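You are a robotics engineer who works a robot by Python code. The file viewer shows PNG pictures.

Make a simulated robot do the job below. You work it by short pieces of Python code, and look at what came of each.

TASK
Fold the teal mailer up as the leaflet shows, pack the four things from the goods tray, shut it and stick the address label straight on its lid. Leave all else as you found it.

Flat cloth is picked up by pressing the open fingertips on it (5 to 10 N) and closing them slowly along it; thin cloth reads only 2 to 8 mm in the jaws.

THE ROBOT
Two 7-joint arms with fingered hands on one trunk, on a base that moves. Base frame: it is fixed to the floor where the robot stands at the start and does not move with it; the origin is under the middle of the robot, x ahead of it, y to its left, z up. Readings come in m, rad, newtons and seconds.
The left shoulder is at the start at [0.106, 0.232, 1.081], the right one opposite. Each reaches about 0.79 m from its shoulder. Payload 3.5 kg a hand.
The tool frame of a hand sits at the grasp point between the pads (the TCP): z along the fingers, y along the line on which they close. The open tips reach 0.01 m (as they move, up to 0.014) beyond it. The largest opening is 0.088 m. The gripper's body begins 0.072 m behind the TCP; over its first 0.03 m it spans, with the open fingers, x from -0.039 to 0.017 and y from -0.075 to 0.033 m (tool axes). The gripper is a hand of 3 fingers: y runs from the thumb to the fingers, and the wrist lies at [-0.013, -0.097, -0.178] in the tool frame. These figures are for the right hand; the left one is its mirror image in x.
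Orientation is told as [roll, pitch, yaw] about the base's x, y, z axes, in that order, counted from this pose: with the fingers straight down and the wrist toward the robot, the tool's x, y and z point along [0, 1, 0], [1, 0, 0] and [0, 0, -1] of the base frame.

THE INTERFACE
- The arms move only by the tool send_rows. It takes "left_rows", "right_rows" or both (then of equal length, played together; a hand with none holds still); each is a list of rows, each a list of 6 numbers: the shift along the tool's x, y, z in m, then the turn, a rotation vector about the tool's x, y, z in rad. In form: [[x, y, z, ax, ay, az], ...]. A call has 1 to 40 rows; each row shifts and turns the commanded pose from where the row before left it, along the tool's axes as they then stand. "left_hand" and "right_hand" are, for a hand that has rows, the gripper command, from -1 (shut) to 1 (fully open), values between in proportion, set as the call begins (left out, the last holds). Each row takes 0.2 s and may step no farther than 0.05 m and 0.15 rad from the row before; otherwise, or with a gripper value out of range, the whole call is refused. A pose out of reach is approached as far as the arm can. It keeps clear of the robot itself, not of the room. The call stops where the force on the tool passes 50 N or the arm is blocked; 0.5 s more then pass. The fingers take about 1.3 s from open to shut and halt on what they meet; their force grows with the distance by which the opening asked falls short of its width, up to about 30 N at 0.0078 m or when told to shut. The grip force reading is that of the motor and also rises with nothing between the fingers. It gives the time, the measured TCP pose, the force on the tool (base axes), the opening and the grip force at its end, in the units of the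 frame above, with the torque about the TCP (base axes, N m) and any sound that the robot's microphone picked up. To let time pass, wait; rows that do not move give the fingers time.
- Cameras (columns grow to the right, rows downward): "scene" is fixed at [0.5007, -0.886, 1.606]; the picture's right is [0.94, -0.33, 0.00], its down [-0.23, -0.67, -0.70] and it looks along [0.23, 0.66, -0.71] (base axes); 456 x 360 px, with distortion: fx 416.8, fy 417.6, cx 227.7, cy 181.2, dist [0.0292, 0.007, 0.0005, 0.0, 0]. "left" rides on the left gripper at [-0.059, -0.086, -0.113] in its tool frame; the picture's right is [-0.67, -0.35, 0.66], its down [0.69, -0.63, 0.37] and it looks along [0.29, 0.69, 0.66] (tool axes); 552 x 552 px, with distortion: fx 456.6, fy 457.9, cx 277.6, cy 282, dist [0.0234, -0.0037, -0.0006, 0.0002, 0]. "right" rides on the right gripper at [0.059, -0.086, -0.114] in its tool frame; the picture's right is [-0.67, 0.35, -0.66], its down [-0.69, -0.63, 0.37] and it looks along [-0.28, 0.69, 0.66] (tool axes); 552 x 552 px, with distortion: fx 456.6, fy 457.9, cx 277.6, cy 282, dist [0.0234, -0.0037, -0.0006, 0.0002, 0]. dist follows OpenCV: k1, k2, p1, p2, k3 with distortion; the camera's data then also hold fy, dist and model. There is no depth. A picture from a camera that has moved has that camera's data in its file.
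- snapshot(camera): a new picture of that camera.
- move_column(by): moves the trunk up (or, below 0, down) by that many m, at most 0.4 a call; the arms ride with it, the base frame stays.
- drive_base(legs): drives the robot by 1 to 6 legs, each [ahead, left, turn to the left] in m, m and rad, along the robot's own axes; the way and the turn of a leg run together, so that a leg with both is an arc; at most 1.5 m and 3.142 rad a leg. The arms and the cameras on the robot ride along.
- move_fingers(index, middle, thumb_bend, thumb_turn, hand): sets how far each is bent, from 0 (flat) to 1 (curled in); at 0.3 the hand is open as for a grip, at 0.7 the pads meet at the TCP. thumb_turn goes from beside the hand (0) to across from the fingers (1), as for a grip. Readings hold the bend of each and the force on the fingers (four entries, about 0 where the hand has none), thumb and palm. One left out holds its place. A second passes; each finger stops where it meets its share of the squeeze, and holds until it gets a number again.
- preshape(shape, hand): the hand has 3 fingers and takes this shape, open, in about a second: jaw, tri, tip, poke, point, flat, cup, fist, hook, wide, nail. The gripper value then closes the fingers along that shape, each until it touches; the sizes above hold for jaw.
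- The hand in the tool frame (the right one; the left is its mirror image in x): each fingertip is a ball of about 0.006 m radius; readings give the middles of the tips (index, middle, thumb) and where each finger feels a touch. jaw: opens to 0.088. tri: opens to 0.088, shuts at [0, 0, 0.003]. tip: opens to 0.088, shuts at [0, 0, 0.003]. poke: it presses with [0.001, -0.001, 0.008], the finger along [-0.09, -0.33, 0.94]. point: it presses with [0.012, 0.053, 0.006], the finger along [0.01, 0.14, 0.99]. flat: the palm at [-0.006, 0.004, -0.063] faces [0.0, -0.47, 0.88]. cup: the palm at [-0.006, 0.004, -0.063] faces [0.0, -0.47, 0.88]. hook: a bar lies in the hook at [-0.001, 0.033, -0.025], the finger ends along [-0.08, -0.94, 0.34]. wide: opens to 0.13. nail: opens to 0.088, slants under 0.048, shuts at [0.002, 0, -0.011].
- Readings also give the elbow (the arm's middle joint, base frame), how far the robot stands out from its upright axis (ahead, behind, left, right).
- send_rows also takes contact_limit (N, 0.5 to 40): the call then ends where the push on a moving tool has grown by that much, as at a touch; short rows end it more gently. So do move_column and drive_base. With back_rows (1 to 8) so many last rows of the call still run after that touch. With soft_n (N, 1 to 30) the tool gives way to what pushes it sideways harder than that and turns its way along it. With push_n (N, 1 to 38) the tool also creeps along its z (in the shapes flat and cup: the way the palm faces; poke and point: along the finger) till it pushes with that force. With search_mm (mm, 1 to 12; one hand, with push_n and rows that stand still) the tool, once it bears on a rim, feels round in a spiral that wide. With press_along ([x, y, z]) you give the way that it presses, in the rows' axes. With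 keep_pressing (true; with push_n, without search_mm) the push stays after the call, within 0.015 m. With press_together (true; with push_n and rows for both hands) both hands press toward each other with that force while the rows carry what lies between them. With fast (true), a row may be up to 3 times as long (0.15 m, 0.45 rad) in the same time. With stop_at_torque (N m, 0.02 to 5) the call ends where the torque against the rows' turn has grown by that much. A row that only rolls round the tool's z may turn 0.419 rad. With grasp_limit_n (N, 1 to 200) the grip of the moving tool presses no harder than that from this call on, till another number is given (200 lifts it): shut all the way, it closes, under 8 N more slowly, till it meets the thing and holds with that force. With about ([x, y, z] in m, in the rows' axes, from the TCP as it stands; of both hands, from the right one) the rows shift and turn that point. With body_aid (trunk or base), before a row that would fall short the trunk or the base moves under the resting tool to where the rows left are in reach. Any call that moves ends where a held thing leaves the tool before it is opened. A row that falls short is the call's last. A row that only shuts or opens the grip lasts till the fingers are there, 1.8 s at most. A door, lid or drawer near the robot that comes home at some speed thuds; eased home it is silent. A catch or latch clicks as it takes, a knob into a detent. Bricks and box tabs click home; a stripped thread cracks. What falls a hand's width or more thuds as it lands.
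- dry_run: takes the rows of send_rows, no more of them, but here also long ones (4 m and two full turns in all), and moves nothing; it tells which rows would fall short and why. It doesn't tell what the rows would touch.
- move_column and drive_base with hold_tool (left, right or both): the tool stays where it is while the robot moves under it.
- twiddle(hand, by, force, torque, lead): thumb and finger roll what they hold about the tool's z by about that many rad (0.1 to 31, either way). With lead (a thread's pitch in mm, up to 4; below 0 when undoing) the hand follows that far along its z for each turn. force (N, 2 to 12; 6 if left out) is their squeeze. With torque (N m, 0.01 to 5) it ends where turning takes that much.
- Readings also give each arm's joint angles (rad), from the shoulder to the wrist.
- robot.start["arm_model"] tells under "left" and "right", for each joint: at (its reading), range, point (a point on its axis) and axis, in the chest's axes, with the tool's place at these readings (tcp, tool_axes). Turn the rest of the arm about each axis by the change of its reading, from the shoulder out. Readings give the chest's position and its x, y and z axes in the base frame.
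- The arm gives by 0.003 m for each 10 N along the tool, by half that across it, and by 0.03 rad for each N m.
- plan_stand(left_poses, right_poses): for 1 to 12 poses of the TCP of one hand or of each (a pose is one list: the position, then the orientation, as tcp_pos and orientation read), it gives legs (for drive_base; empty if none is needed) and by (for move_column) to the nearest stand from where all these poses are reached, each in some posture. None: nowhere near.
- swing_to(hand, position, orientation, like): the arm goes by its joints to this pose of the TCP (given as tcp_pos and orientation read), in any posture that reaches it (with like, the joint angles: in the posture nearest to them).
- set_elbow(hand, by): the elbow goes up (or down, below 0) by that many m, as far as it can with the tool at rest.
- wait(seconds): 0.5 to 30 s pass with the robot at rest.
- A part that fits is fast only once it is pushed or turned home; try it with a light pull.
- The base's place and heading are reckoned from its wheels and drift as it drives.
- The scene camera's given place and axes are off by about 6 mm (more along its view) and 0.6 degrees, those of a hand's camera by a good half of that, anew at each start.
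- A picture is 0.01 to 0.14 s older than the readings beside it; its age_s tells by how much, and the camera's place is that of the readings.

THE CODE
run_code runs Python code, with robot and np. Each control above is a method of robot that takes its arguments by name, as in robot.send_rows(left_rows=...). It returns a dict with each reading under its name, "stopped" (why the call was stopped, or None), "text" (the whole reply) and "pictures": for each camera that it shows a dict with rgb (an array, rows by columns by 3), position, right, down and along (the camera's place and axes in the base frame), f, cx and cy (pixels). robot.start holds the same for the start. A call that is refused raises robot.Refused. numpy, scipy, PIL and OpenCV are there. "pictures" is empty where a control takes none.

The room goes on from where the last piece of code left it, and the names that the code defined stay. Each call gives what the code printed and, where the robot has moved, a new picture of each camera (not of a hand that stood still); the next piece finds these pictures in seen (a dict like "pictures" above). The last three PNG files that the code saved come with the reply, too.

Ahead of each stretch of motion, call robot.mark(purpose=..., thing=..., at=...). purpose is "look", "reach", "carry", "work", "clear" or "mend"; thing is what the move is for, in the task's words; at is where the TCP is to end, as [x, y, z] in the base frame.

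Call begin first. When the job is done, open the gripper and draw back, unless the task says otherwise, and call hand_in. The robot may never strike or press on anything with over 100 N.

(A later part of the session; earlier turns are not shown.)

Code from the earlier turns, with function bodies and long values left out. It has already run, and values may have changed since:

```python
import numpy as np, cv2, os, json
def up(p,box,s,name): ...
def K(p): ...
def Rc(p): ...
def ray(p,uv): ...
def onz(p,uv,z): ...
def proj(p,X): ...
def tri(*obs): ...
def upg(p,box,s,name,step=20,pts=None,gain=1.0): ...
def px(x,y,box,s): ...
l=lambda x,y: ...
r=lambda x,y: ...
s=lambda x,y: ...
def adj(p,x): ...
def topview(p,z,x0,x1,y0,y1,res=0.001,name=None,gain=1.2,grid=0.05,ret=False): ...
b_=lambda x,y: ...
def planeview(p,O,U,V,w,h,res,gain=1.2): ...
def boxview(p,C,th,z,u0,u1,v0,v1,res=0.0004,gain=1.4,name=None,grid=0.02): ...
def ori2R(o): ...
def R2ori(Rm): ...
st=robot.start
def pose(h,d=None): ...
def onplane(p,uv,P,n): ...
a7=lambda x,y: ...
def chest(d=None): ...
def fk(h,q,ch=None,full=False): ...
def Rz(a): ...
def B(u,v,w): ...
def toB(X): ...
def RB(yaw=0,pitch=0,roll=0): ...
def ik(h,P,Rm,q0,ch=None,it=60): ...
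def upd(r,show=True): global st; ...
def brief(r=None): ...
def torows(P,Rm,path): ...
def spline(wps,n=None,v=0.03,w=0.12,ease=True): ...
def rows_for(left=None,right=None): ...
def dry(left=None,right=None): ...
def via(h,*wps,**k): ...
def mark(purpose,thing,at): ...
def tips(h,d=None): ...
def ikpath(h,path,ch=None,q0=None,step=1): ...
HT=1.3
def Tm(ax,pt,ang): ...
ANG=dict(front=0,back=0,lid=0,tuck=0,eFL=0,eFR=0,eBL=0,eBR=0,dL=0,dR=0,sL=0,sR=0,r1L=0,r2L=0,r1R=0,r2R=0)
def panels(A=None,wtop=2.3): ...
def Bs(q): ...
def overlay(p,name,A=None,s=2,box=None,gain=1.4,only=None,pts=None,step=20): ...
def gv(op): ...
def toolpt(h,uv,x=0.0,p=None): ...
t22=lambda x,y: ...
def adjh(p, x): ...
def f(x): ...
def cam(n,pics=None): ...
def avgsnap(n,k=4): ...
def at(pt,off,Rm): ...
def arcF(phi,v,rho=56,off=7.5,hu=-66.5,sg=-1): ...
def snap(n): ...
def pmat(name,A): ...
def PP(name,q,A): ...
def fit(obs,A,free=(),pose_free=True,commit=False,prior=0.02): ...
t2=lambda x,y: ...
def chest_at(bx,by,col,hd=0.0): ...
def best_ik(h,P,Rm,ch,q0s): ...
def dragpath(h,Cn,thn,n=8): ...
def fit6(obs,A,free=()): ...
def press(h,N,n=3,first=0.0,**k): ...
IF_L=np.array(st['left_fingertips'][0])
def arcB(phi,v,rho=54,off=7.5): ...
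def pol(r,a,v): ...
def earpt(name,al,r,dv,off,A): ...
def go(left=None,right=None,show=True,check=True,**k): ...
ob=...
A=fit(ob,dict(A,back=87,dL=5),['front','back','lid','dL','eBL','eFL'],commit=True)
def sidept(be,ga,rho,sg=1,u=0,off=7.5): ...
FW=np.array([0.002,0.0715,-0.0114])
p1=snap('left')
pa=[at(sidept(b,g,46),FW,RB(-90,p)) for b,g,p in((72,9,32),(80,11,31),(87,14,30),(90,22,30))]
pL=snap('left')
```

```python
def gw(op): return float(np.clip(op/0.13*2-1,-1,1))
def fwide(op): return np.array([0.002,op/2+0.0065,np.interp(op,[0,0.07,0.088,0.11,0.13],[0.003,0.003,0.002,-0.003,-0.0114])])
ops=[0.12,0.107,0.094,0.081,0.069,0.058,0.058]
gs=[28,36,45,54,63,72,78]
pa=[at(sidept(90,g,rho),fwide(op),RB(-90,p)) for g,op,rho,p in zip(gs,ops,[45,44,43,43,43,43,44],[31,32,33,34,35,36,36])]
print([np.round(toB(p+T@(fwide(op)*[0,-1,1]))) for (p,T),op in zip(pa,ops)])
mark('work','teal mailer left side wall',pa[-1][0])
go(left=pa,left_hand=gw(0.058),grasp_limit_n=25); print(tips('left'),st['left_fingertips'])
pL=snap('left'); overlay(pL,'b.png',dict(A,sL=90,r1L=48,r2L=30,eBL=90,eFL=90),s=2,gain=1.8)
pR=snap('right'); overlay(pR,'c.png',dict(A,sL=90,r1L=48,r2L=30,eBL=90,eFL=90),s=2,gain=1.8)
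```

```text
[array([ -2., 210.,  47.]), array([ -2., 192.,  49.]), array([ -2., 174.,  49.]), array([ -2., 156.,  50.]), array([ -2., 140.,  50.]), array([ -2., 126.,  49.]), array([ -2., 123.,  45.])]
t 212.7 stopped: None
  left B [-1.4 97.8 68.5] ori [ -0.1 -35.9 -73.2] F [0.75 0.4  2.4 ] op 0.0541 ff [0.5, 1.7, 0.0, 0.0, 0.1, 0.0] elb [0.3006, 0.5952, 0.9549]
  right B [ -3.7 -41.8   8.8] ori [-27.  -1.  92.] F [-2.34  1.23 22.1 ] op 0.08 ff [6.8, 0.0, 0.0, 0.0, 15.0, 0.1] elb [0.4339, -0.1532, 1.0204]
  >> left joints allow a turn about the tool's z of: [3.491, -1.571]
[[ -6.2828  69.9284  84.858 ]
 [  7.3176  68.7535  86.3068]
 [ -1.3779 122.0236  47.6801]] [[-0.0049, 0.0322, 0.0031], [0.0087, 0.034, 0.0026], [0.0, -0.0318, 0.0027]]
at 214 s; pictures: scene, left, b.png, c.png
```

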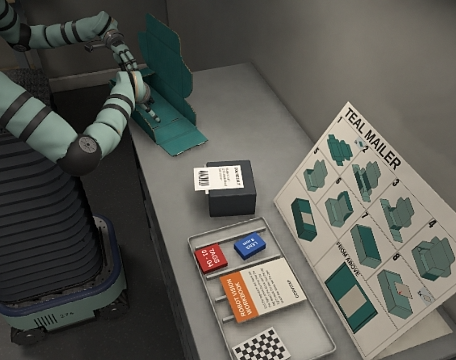

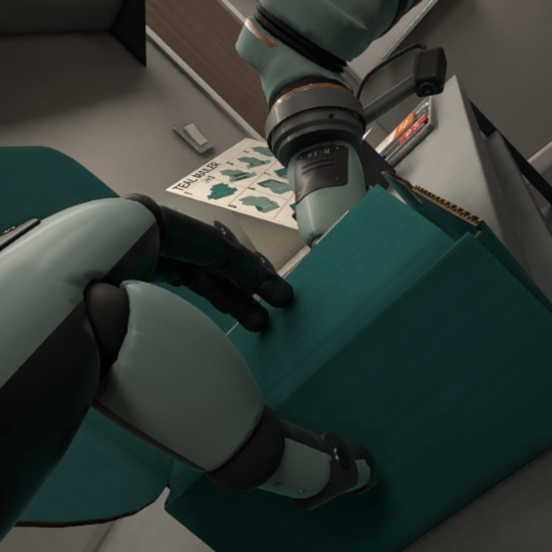

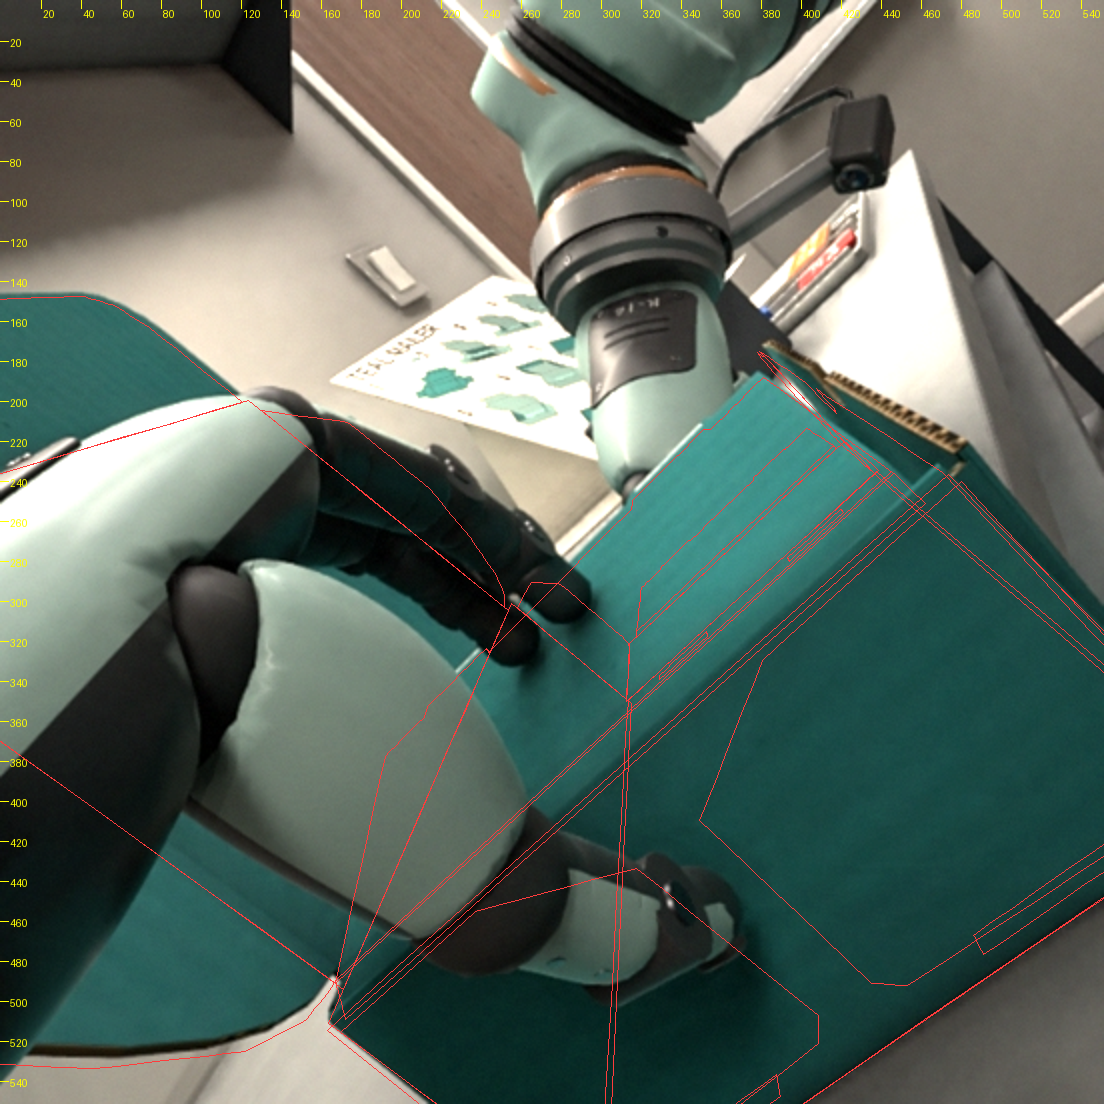

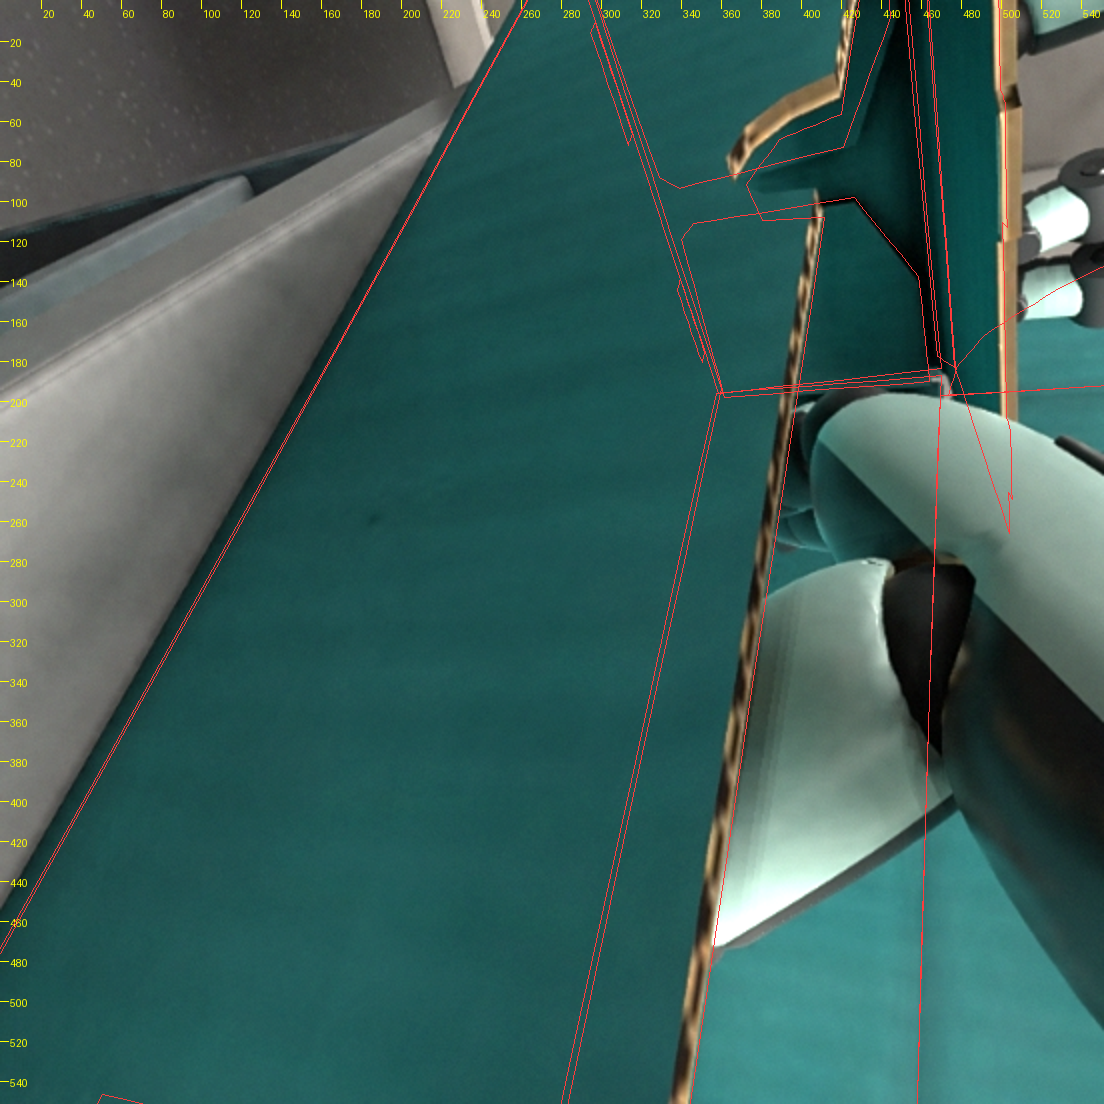

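```python
def pinchpose(F,Tv,d,sg=1,Tw=None):
    F=np.array(F); dv=abs(Tv-F[1]); dw=np.sqrt(max(d*d-dv*dv,0)) if Tw is None else F[2]-Tw
    p=np.degrees(np.arctan2(dw,dv)); return p
pa=[]
for g,rho,p in((86,42,31),(96,43,25),(106,45,20),(116,48,14),(126,52,8)):
    F=sidept(90,g,rho); pa.append(at(F,(0.002,0.033,0.003),RB(-90,p)))
print([np.round(toB(p+T@np.array([0,-0.032,0.003])),1) for p,T in pa])
mark('work','teal mailer left side wall',pa[-1][0])
go(left=pa,contact_limit=9); print(tips('left'),st['left_fingertips'])
AA=dict(A,sL=90,r1L=78,r2L=48,eBL=90,eFL=90)
pL=snap('left'); overlay(pL,'b.png',AA,s=2,gain=1.8)
pR=snap('right'); overlay(pR,'c.png',AA,s=2,gain=1.8)
```

```text
[array([ -2. , 121.2,  46.9]), array([ -2. , 121.8,  44.8]), array([ -2. , 121.9,  41.3]), array([ -2. , 122.5,  37.9]), array([ -2. , 123.5,  33.7])]
t 216.2 stopped: None
  left B [-0.7 91.7 40.7] ori [  0.2  -8.2 -73.1] F [0. 0. 2.] op 0.0582 ff [0.7, 1.2, 0.0, 0.1, 0.0, 0.0] elb [0.3627, 0.6101, 0.9836]
  right B [ -3.6 -41.9   8.8] ori [-27.  -1.  92.] F [-1.22  0.47 21.1 ] op 0.08 ff [6.8, 0.0, 0.1, 0.1, 14.7, 0.0] elb [0.4293, -0.1555, 1.0206]
  >> left joints allow a turn about the tool's z of: [4.014, -1.745]
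[[ -5.8144  57.248   43.0084]
 [  8.3957  56.2492  41.397 ]
 [ -0.0198 126.9366  33.6074]] [[-0.0052, 0.0344, 0.0026], [0.009, 0.0352, 0.0044], [0.0008, -0.0359, 0.002]]
at 218 s; pictures: scene, left, b.png, c.png
```

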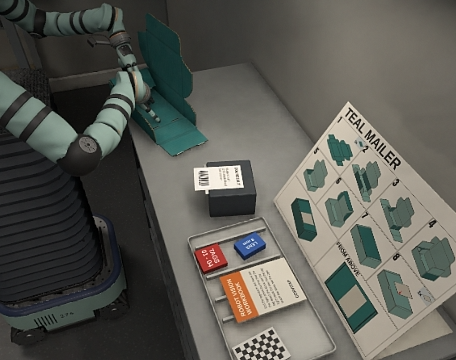

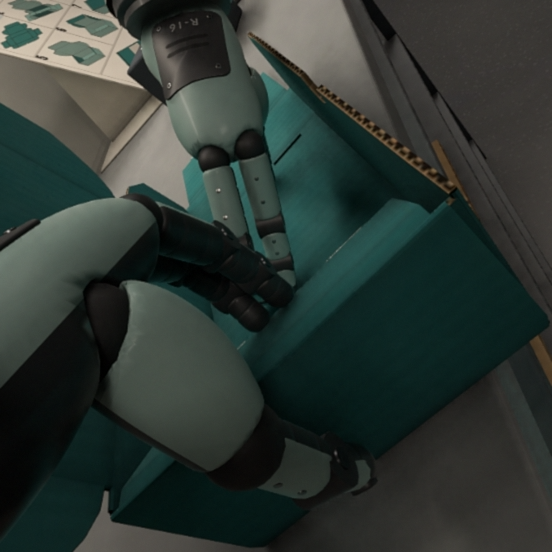

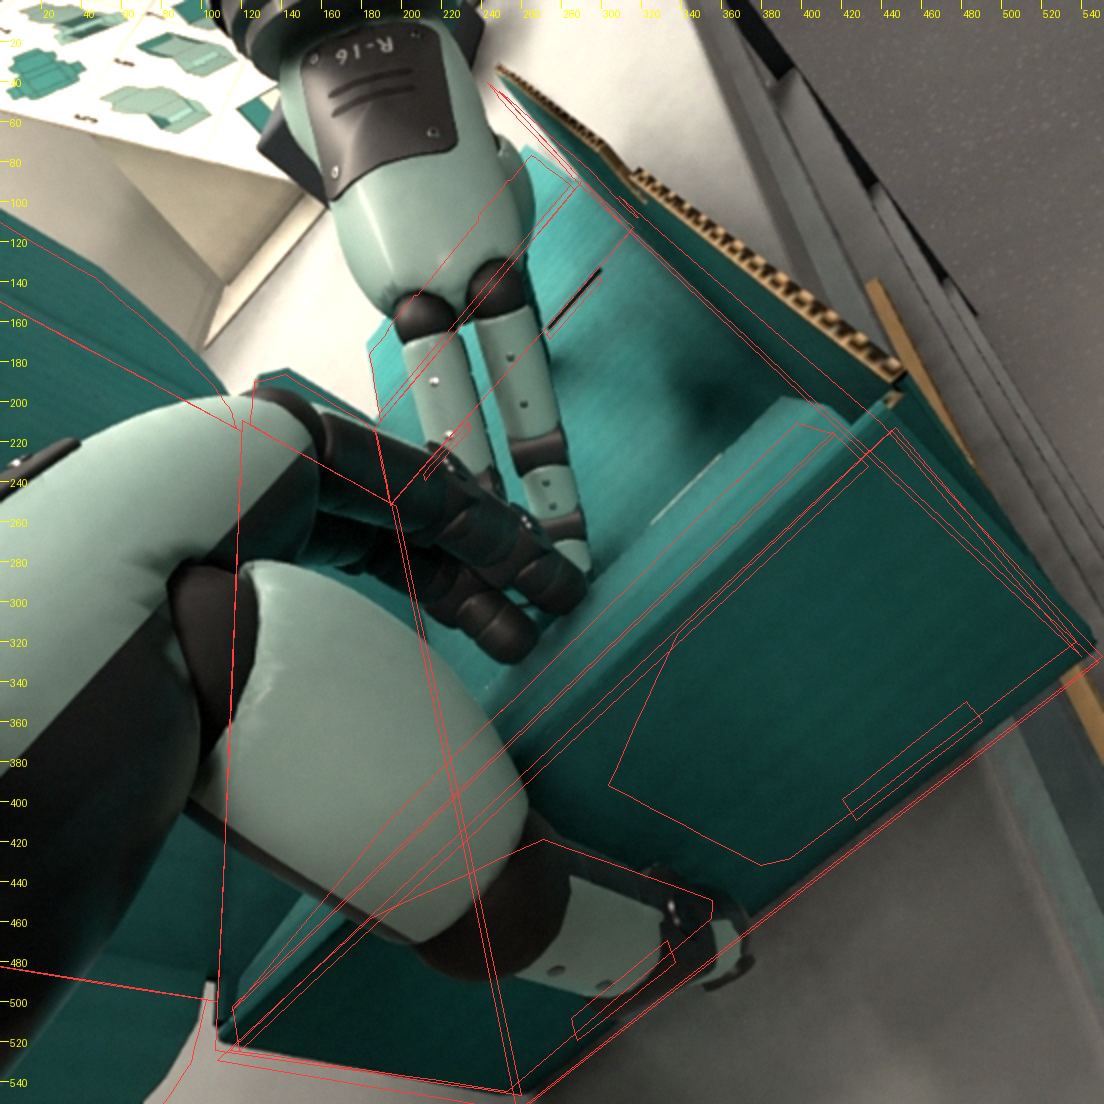

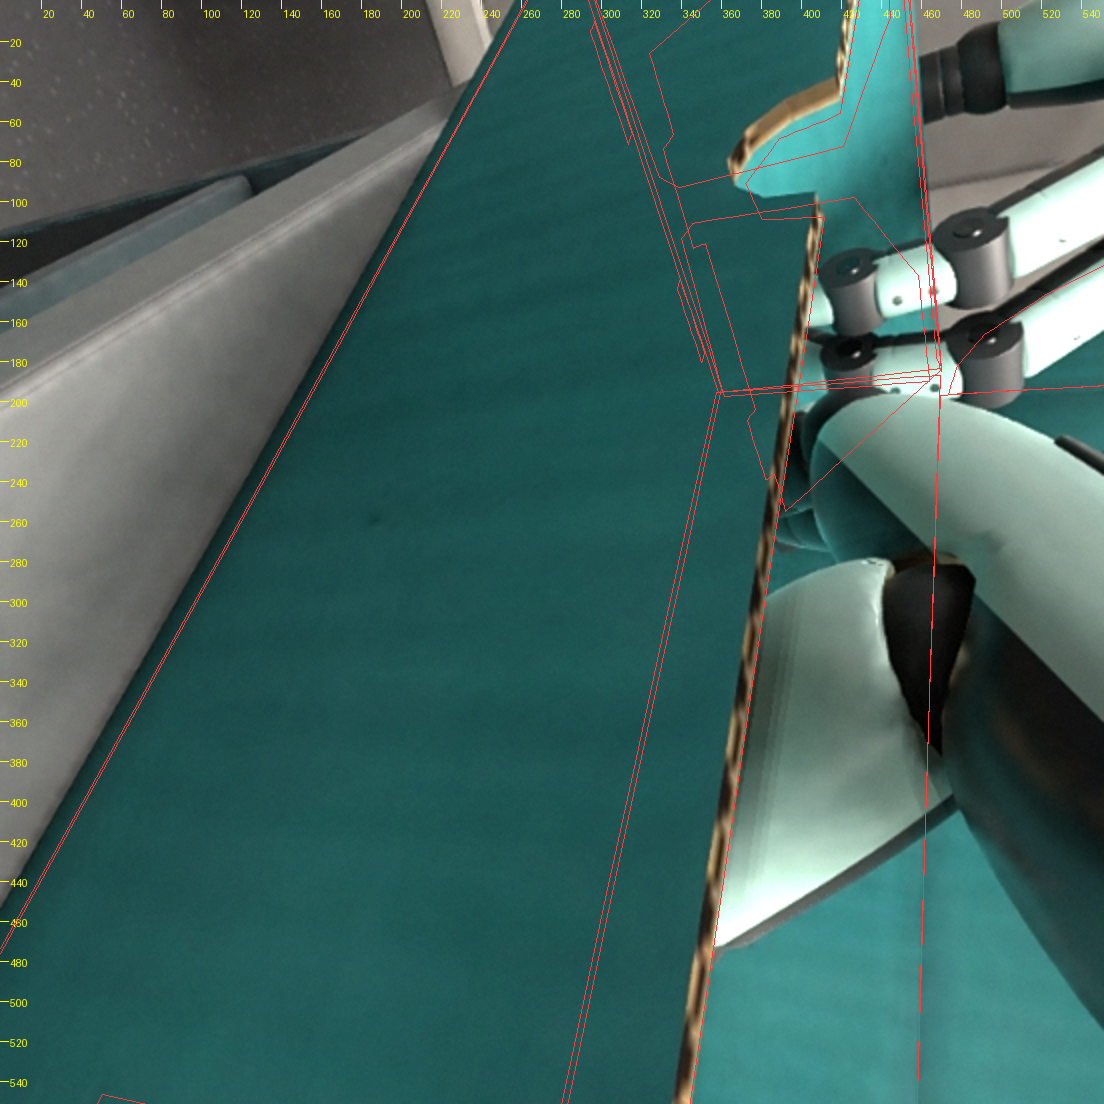

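```python
pa=via('left',(B(0,98,29),RB(-90,2)),n=3,ease=False)
mark('work','teal mailer left side wall',B(0,108,23))
go(left=pa+[pa[-1]],left_hand=gw(0.031)); print(tips('left'),st['left_fingertips'])
p1=snap('left')
pa=via('left',(B(0,104.5,25),RB(-90,0)),n=2,ease=False)
go(left=pa+[pa[-1]],left_hand=gw(0.017)); print(tips('left'),st['left_fingertips'])
AA=dict(A,sL=90,r1L=88,r2L=80,eBL=90,eFL=90)
overlay(p1,'a.png',dict(AA,r2L=62),s=2,gain=1.8)
pL=snap('left'); overlay(pL,'b.png',AA,s=2,gain=1.8)
pR=snap('right'); overlay(pR,'c.png',AA,s=2,gain=1.8)
```

```text
t 219.2 stopped: None
  left B [ 0.7 97.8 30.5] ori [ -0.1  -1.7 -73.6] F [-0.71 -2.71 -0.5 ] op 0.0372 ff [1.6, 0.6, 0.1, 0.0, 1.0, 0.0] elb [0.3784, 0.6087, 0.9928]
  right B [ -3.6 -42.    8.8] ori [-27.  -1.  92.] F [-2.58  1.82 21.6 ] op 0.08 ff [6.7, 0.0, 0.0, 0.1, 15.1, 0.1] elb [0.4293, -0.1555, 1.0206]
  >> left joints allow a turn about the tool's z of: [4.189, -1.92]
[[ -5.3621  69.9852  28.0134]
 [  9.5464  71.3847  27.6551]
 [  0.8329 118.4278  26.6012]] [[-0.0059, 0.0278, 0.0033], [0.009, 0.0263, 0.0036], [0.0, -0.0207, 0.0033]]
t 220.6 stopped: None
  left B [ -0.1 101.5  25.1] ori [ -0.1  -0.1 -73. ] F [ 2.6  -2.46  7.9 ] op 0.0265 ff [7.7, 3.7, 0.1, 0.0, 8.5, 0.0] elb [0.3793, 0.6116, 0.9955]
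  right B [ -3.6 -42.3   8.8] ori [-27.   -0.9  92. ] F [-2.36  0.5  21.9 ] op 0.0794 ff [7.0, 0.0, 0.1, 0.0, 14.5, 0.0] elb [0.4293, -0.1555, 1.0206]
  >> left joints allow a turn about the tool's z of: [4.189, -1.92]
[[ -4.8867  82.0869  22.2437]
 [  8.7143  82.0415  22.9303]
 [ -0.6153 115.3066  23.5729]] [[-0.0049, 0.0194, 0.0029], [0.0087, 0.0195, 0.0022], [-0.0005, -0.0138, 0.0015]]
at 223 s; pictures: scene, left, a.png, b.png, c.png
```

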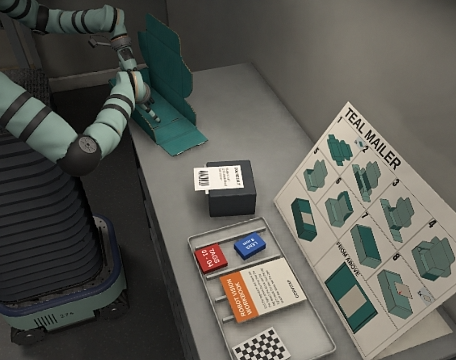

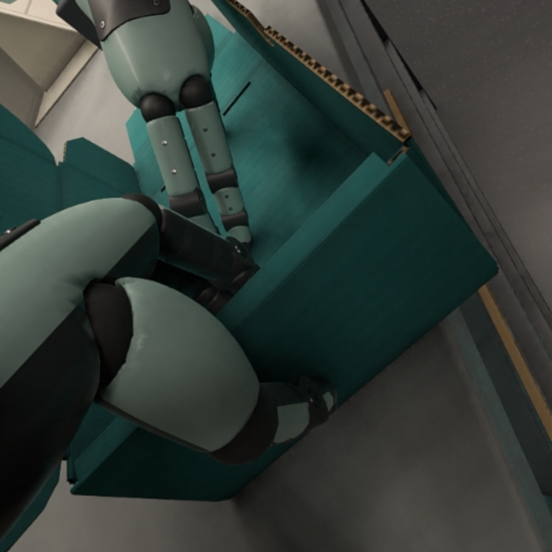

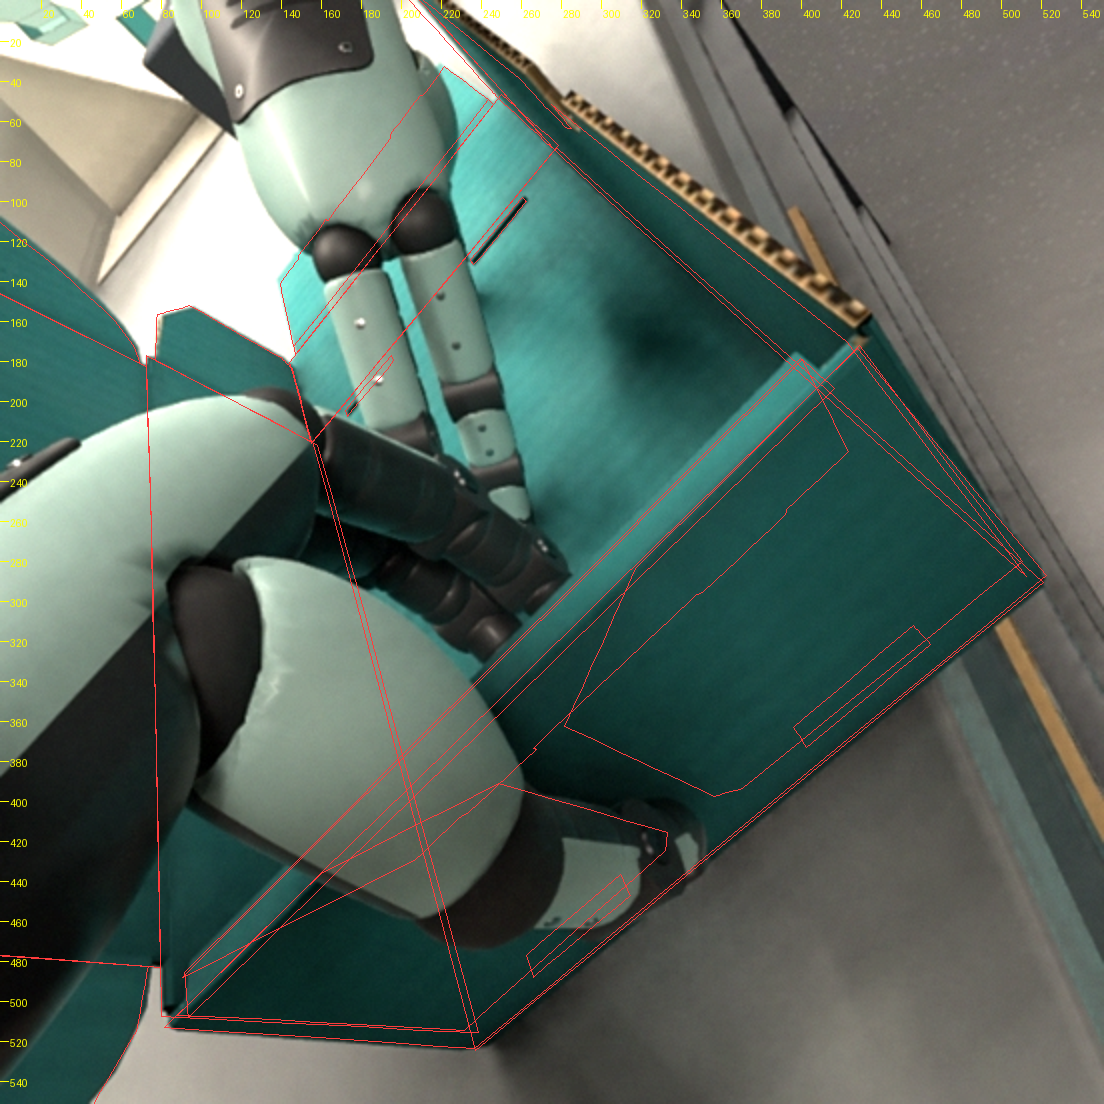

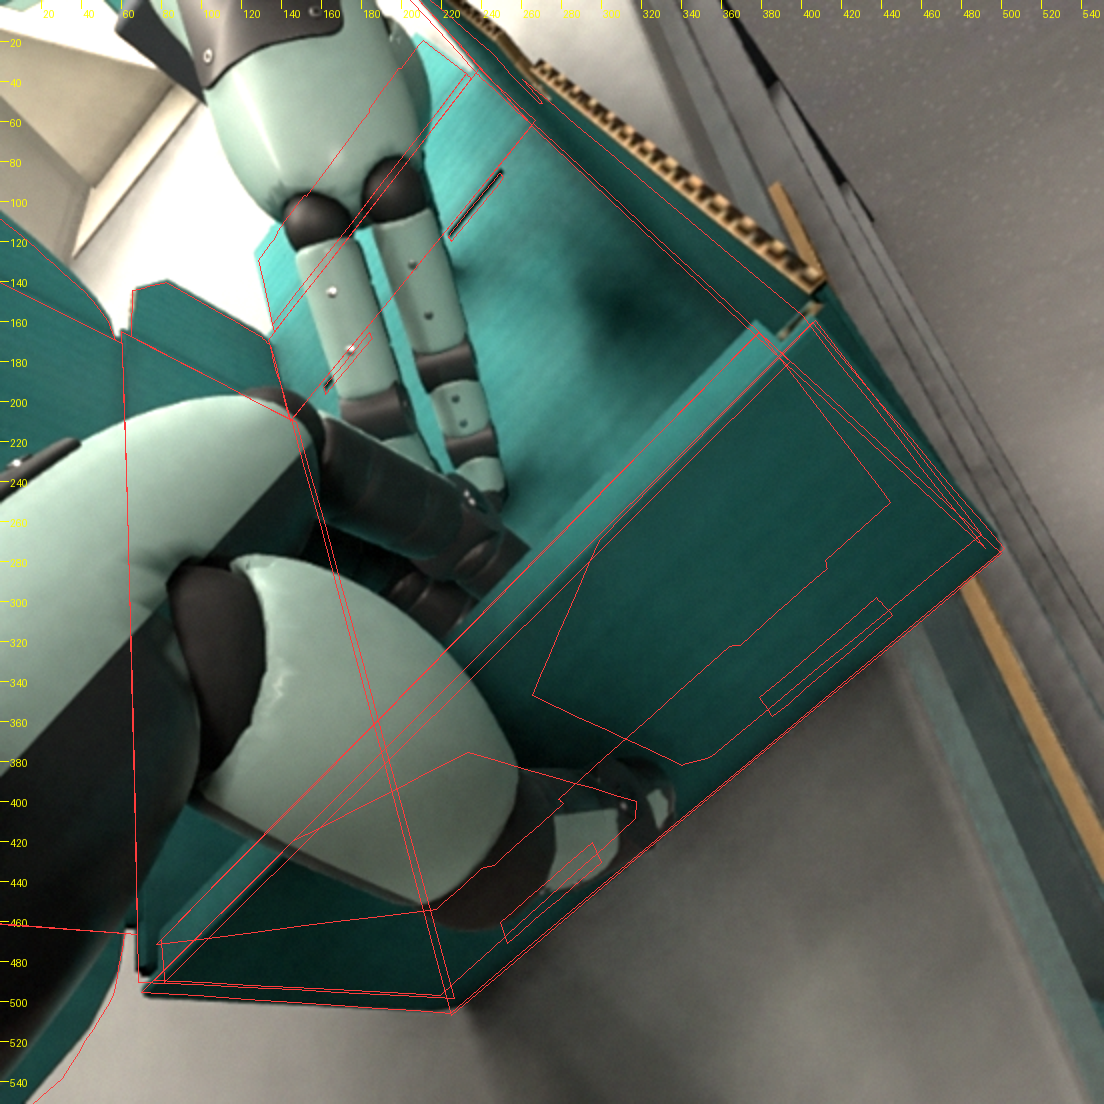

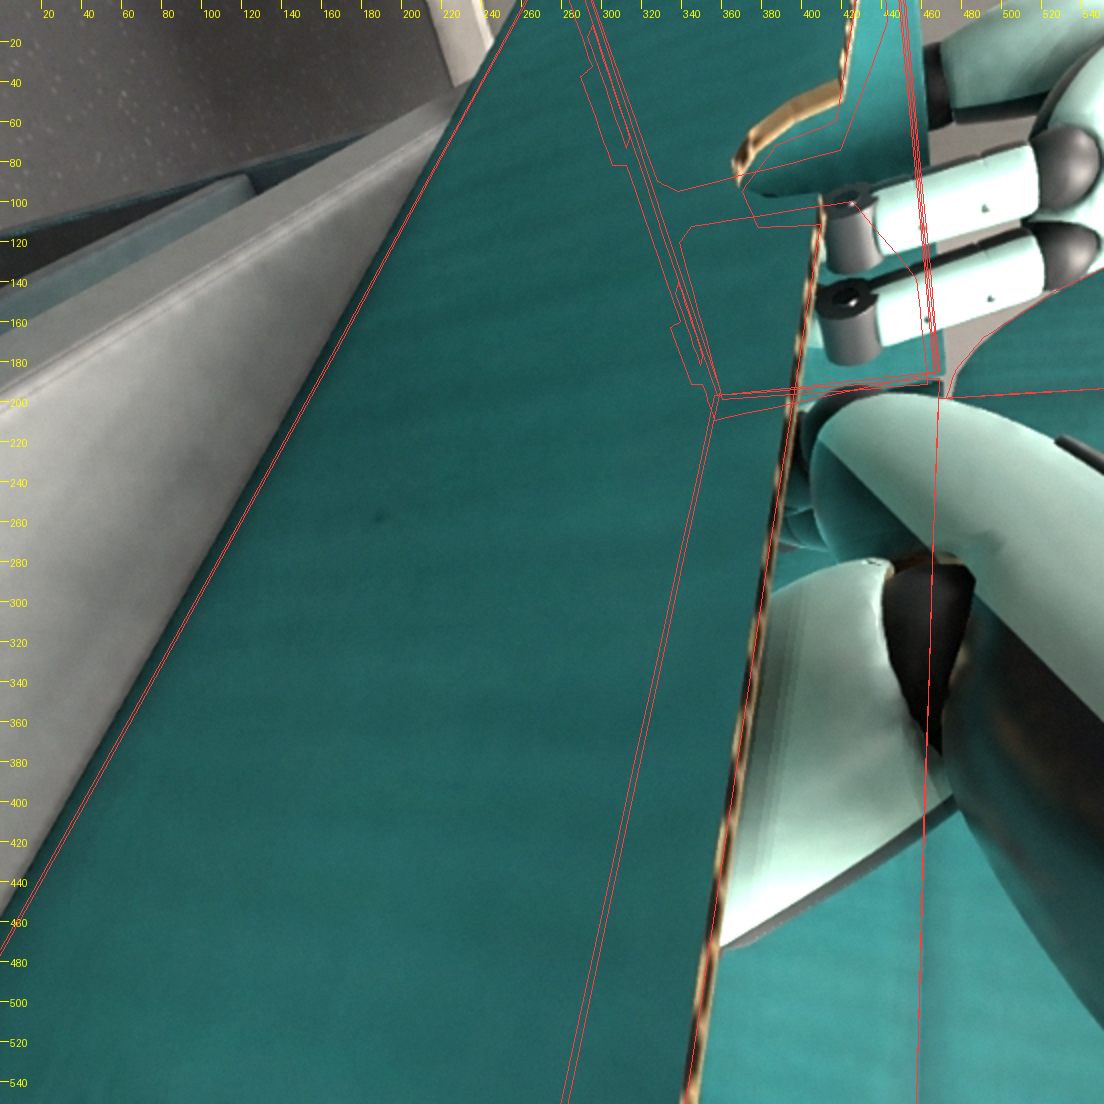

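```python
import inspect
pL=avgsnap('left'); pS=avgsnap('scene'); pR=avgsnap('right')
upg(pL,(0,0,552,552),2,'a.png',step=40,gain=1.3)
upg(pS,(100,60,300,240),5,'b.png',step=20,gain=1.3)
upg(pS,(0,0,456,360),2.5,'c.png',step=40,gain=1.2)
```

```text
at 226 s; pictures: a.png, b.png, c.png
```

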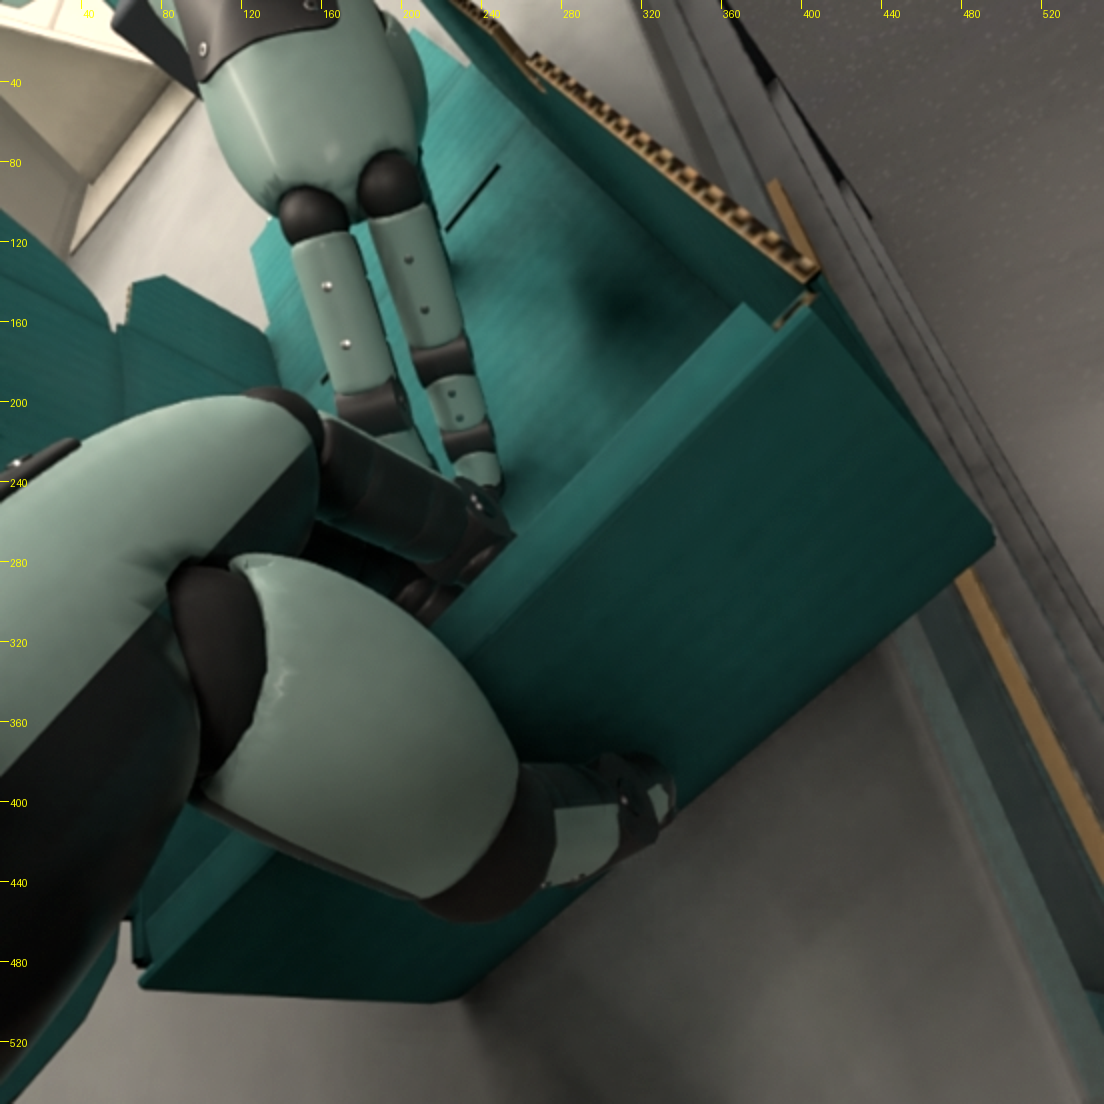

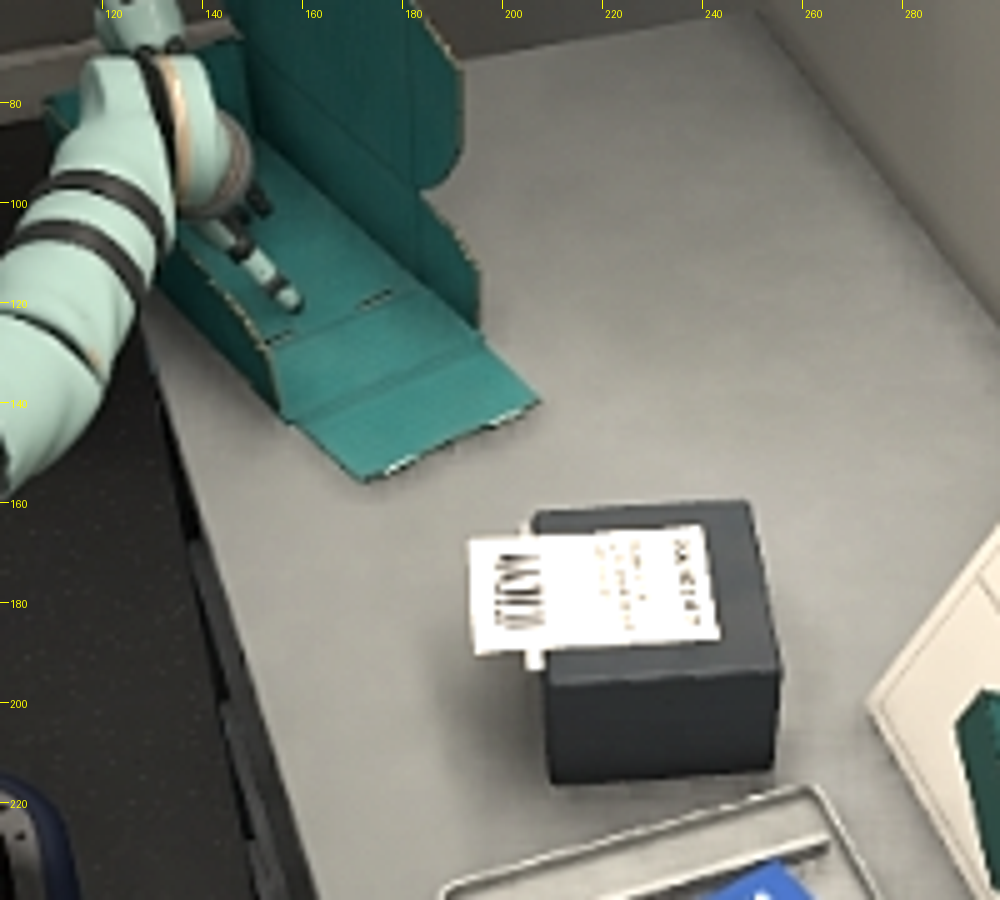

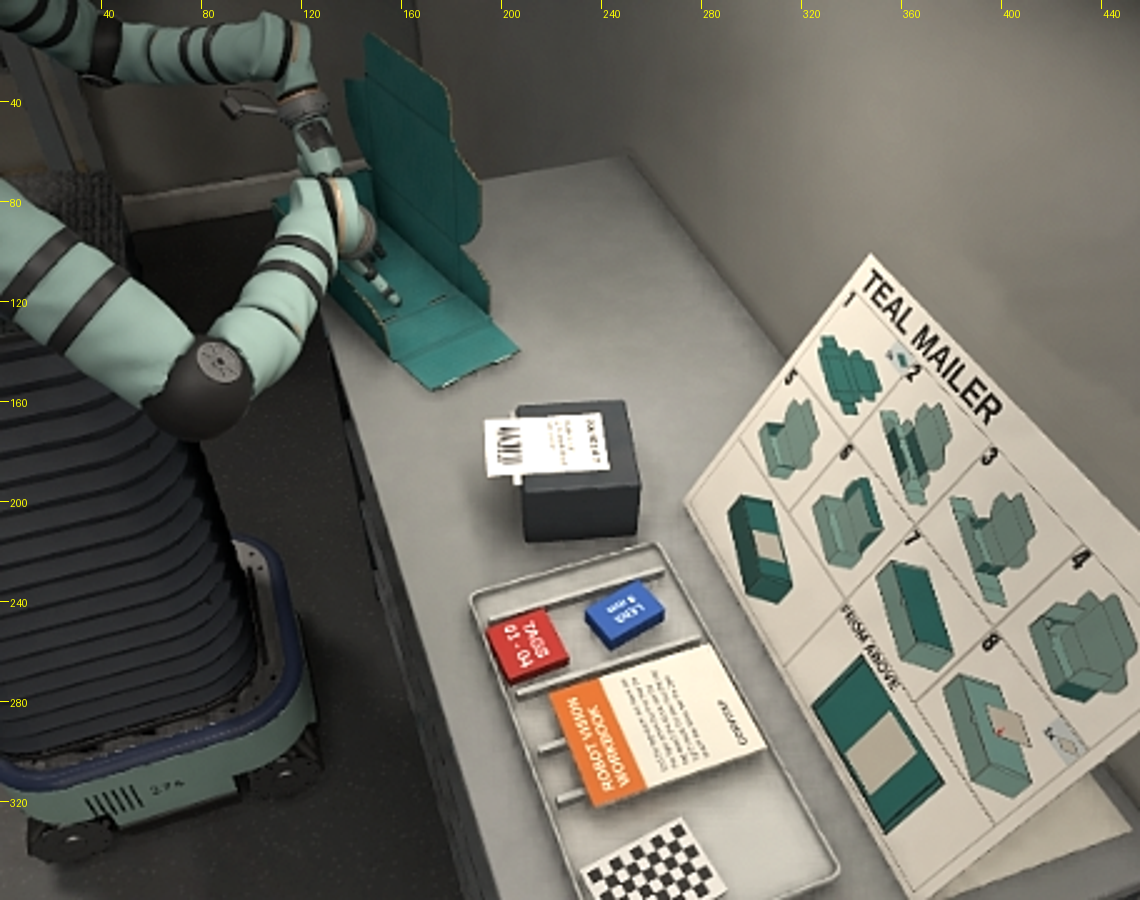

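```python
print(ANG)
A2=dict(A,sL=90,r1L=90,r2L=70)
overlay(pL,'a.png',A2,s=2,gain=1.4,step=40)
print(tips('left'),tips('right'))
```

```text
{'front': 0, 'back': 0, 'lid': 0, 'tuck': 0, 'eFL': 0, 'eFR': 0, 'eBL': 0, 'eBR': 0, 'dL': 0, 'dR': 0, 'sL': 0, 'sR': 0, 'r1L': 0, 'r2L': 0, 'r1R': 0, 'r2R': 0}
[[ -4.8867  82.0869  22.2437]
 [  8.7143  82.0415  22.9303]
 [ -0.6153 115.3066  23.5729]] [[  5.3276   8.768    6.5927]
 [ 19.0154   2.7887  11.5103]
 [-14.666  -90.9792   8.4637]]
at 226 s; pictures: a.png
```

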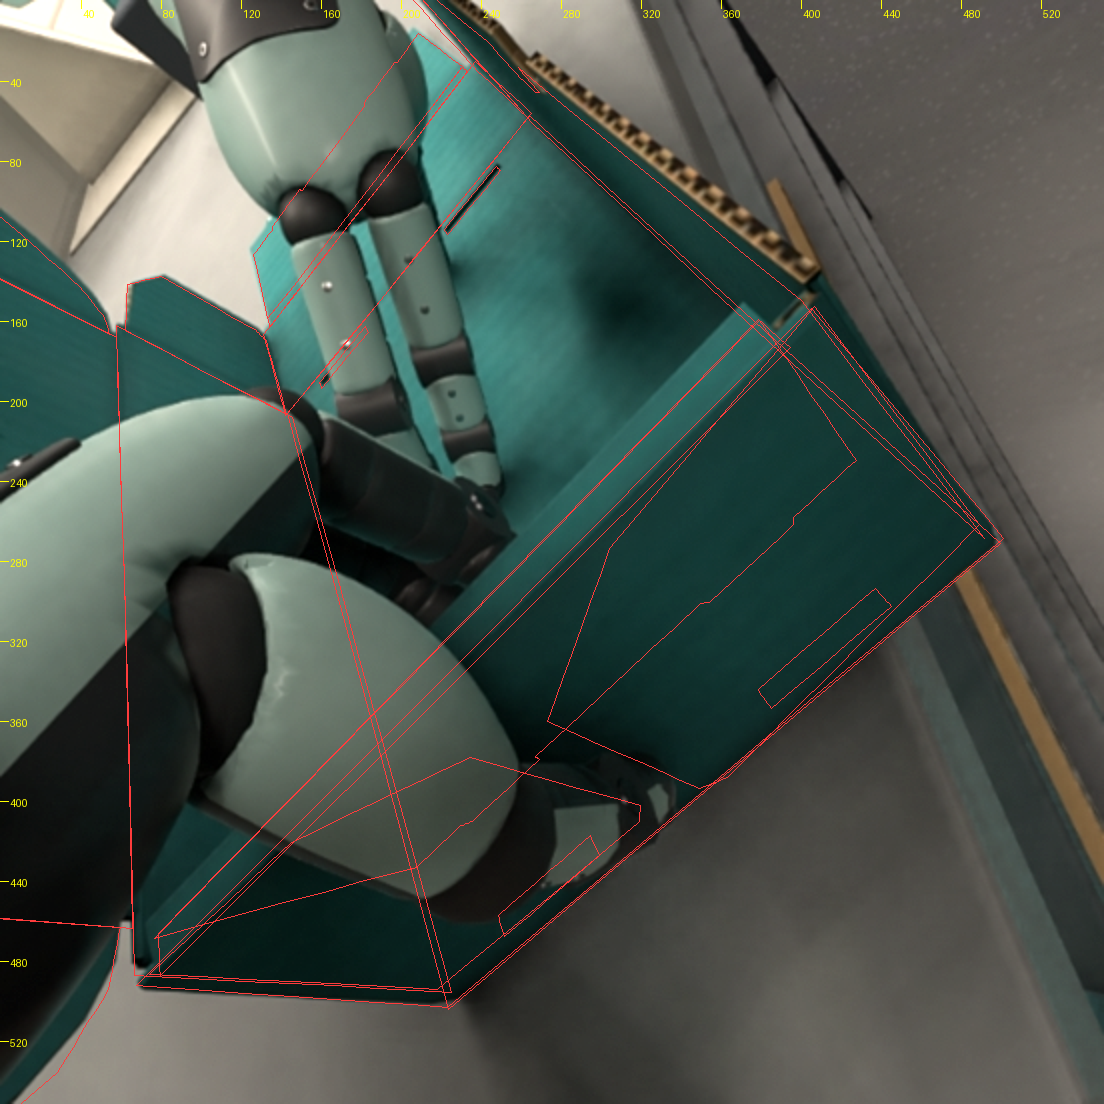

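```python
tgt=(B(0,106.5,26),RB(-90,0))
mark('work','teal mailer: left inner wall',tgt[0])
r=go(left=via('left',tgt,n=3)+[tgt]*2,left_hand=-1,grasp_limit_n=25)
print(tips('left'), st['left_grip_force'])
```

```text
t 227.9 stopped: None
  left B [ -0.8 109.   25.5] ori [ -0.1  -0.1 -73.2] F [ 4.73 -2.68  3.  ] op 0.011 ff [16.9, 5.5, 0.1, 0.0, 20.6, 0.1] elb [0.3736, 0.6163, 0.9939]
  right B [ -3.6 -42.5   8.8] ori [-27.  -1.  92.] F [-3.88 -0.4  22.1 ] op 0.079 ff [7.4, 0.0, 0.0, 0.1, 15.2, 0.1] elb [0.4325, -0.155, 1.0228]
  >> left joints allow a turn about the tool's z of: [4.189, -1.92]
[[-10.3412 100.0439  22.9279]
 [  8.6596  99.9616  23.29  ]
 [ -2.6511 114.7527  24.6978]] 25.6
at 228 s; pictures: scene, left
```

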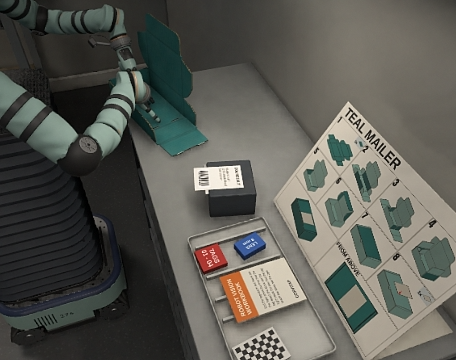

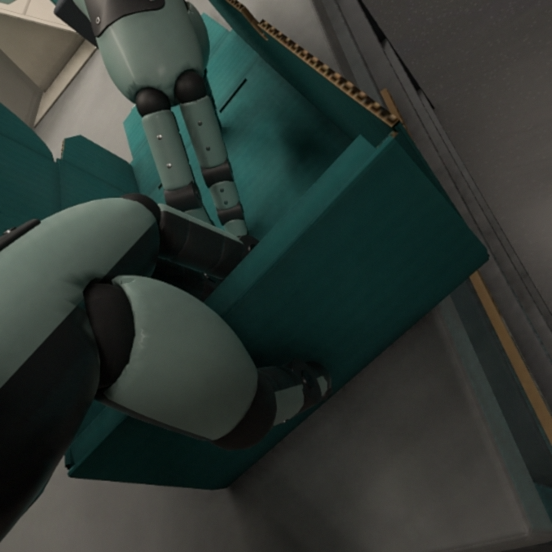

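```python
print(r['text'])
pL=avgsnap('left')
A2=dict(A,sL=90,r1L=90,r2L=90)
overlay(pL,'a.png',A2,s=2,gain=1.6,step=40,only=['base','front','sL','rL','back'])
upg(pL,(300,90,500,290),5,'b.png',step=20,gain=2)
```

```text
t: 227.9
left_tcp_pos: [0.606, 0.3373, 0.8657]
left_orientation: [-0.002, -0.001, -1.277]
left_force: [5.3, -1.2, 3.0]
left_mean force: [3.42, 0.89, 3.26]
left_ft_torque: [-0.05, -0.04, 0.17]
left_opening: 0.011
left_grip_force: 25.6
left_shape: wide
left_bend: [0.68, 0.68, 0.67, 1.0]
left_finger forces: [16.9, 5.5, 0.1, 0.0, 20.6, 0.1]
left_fingertips: [[-0.0095, 0.0089, 0.0026], [0.0095, 0.009, 0.0022], [-0.0018, -0.0058, 0.0008]]
left_touch: [[-0.0091, 0.0068, 0.0014], [0.0102, 0.0073, 0.002], [-0.0001, -0.003, 0.0008]]
left_joint angles: [0.44, 0.641, -0.524, 1.897, 1.511, -1.489, -0.093]
left_elbow: [0.3736, 0.6163, 0.9939]
right_tcp_pos: [0.6471, 0.1915, 0.849]
right_orientation: [-0.472, -0.017, 1.605]
right_force: [-3.6, -1.5, 22.1]
right_mean force: [-2.65, -1.32, 22.51]
right_still pressing with: 22
right_ft_torque: [-0.45, 0.05, -0.08]
right_opening: 0.079
right_grip_force: 0.1
right_shape: jaw
right_bend: [0.27, 0.3, 0.38, 0.99]
right_finger forces: [7.4, 0.0, 0.0, 0.1, 15.2, 0.1]
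right_fingertips: [[0.0053, 0.0516, 0.0007], [-0.0101, 0.0494, 0.003], [-0.0018, -0.0499, 0.0004]]
right_touch: [[0.0076, 0.0533, 0.0035], -, [0.001, -0.055, 0.0059]]
right_joint angles: [0.682, 0.623, -0.955, 1.808, 1.082, -0.955, -0.407]
right_elbow: [0.4325, -0.155, 1.0228]
left joints allow a turn about the tool's z of: [4.189, -1.92]
trunk travel left (down, up): [-0.293, 0.162]
robot x, y, heading: [0.2076, 0.2205, 0.002]
stands out: [0.462, 0.236, 0.473, 0.443]
chest position: [0.1939, 0.2184, 1.2171]
chest axes: [[0.9975, -0.0015, -0.0706], [0.0015, 1.0, -0.0003], [0.0706, 0.0002, 0.9975]]
at 230 s; pictures: a.png, b.png
```

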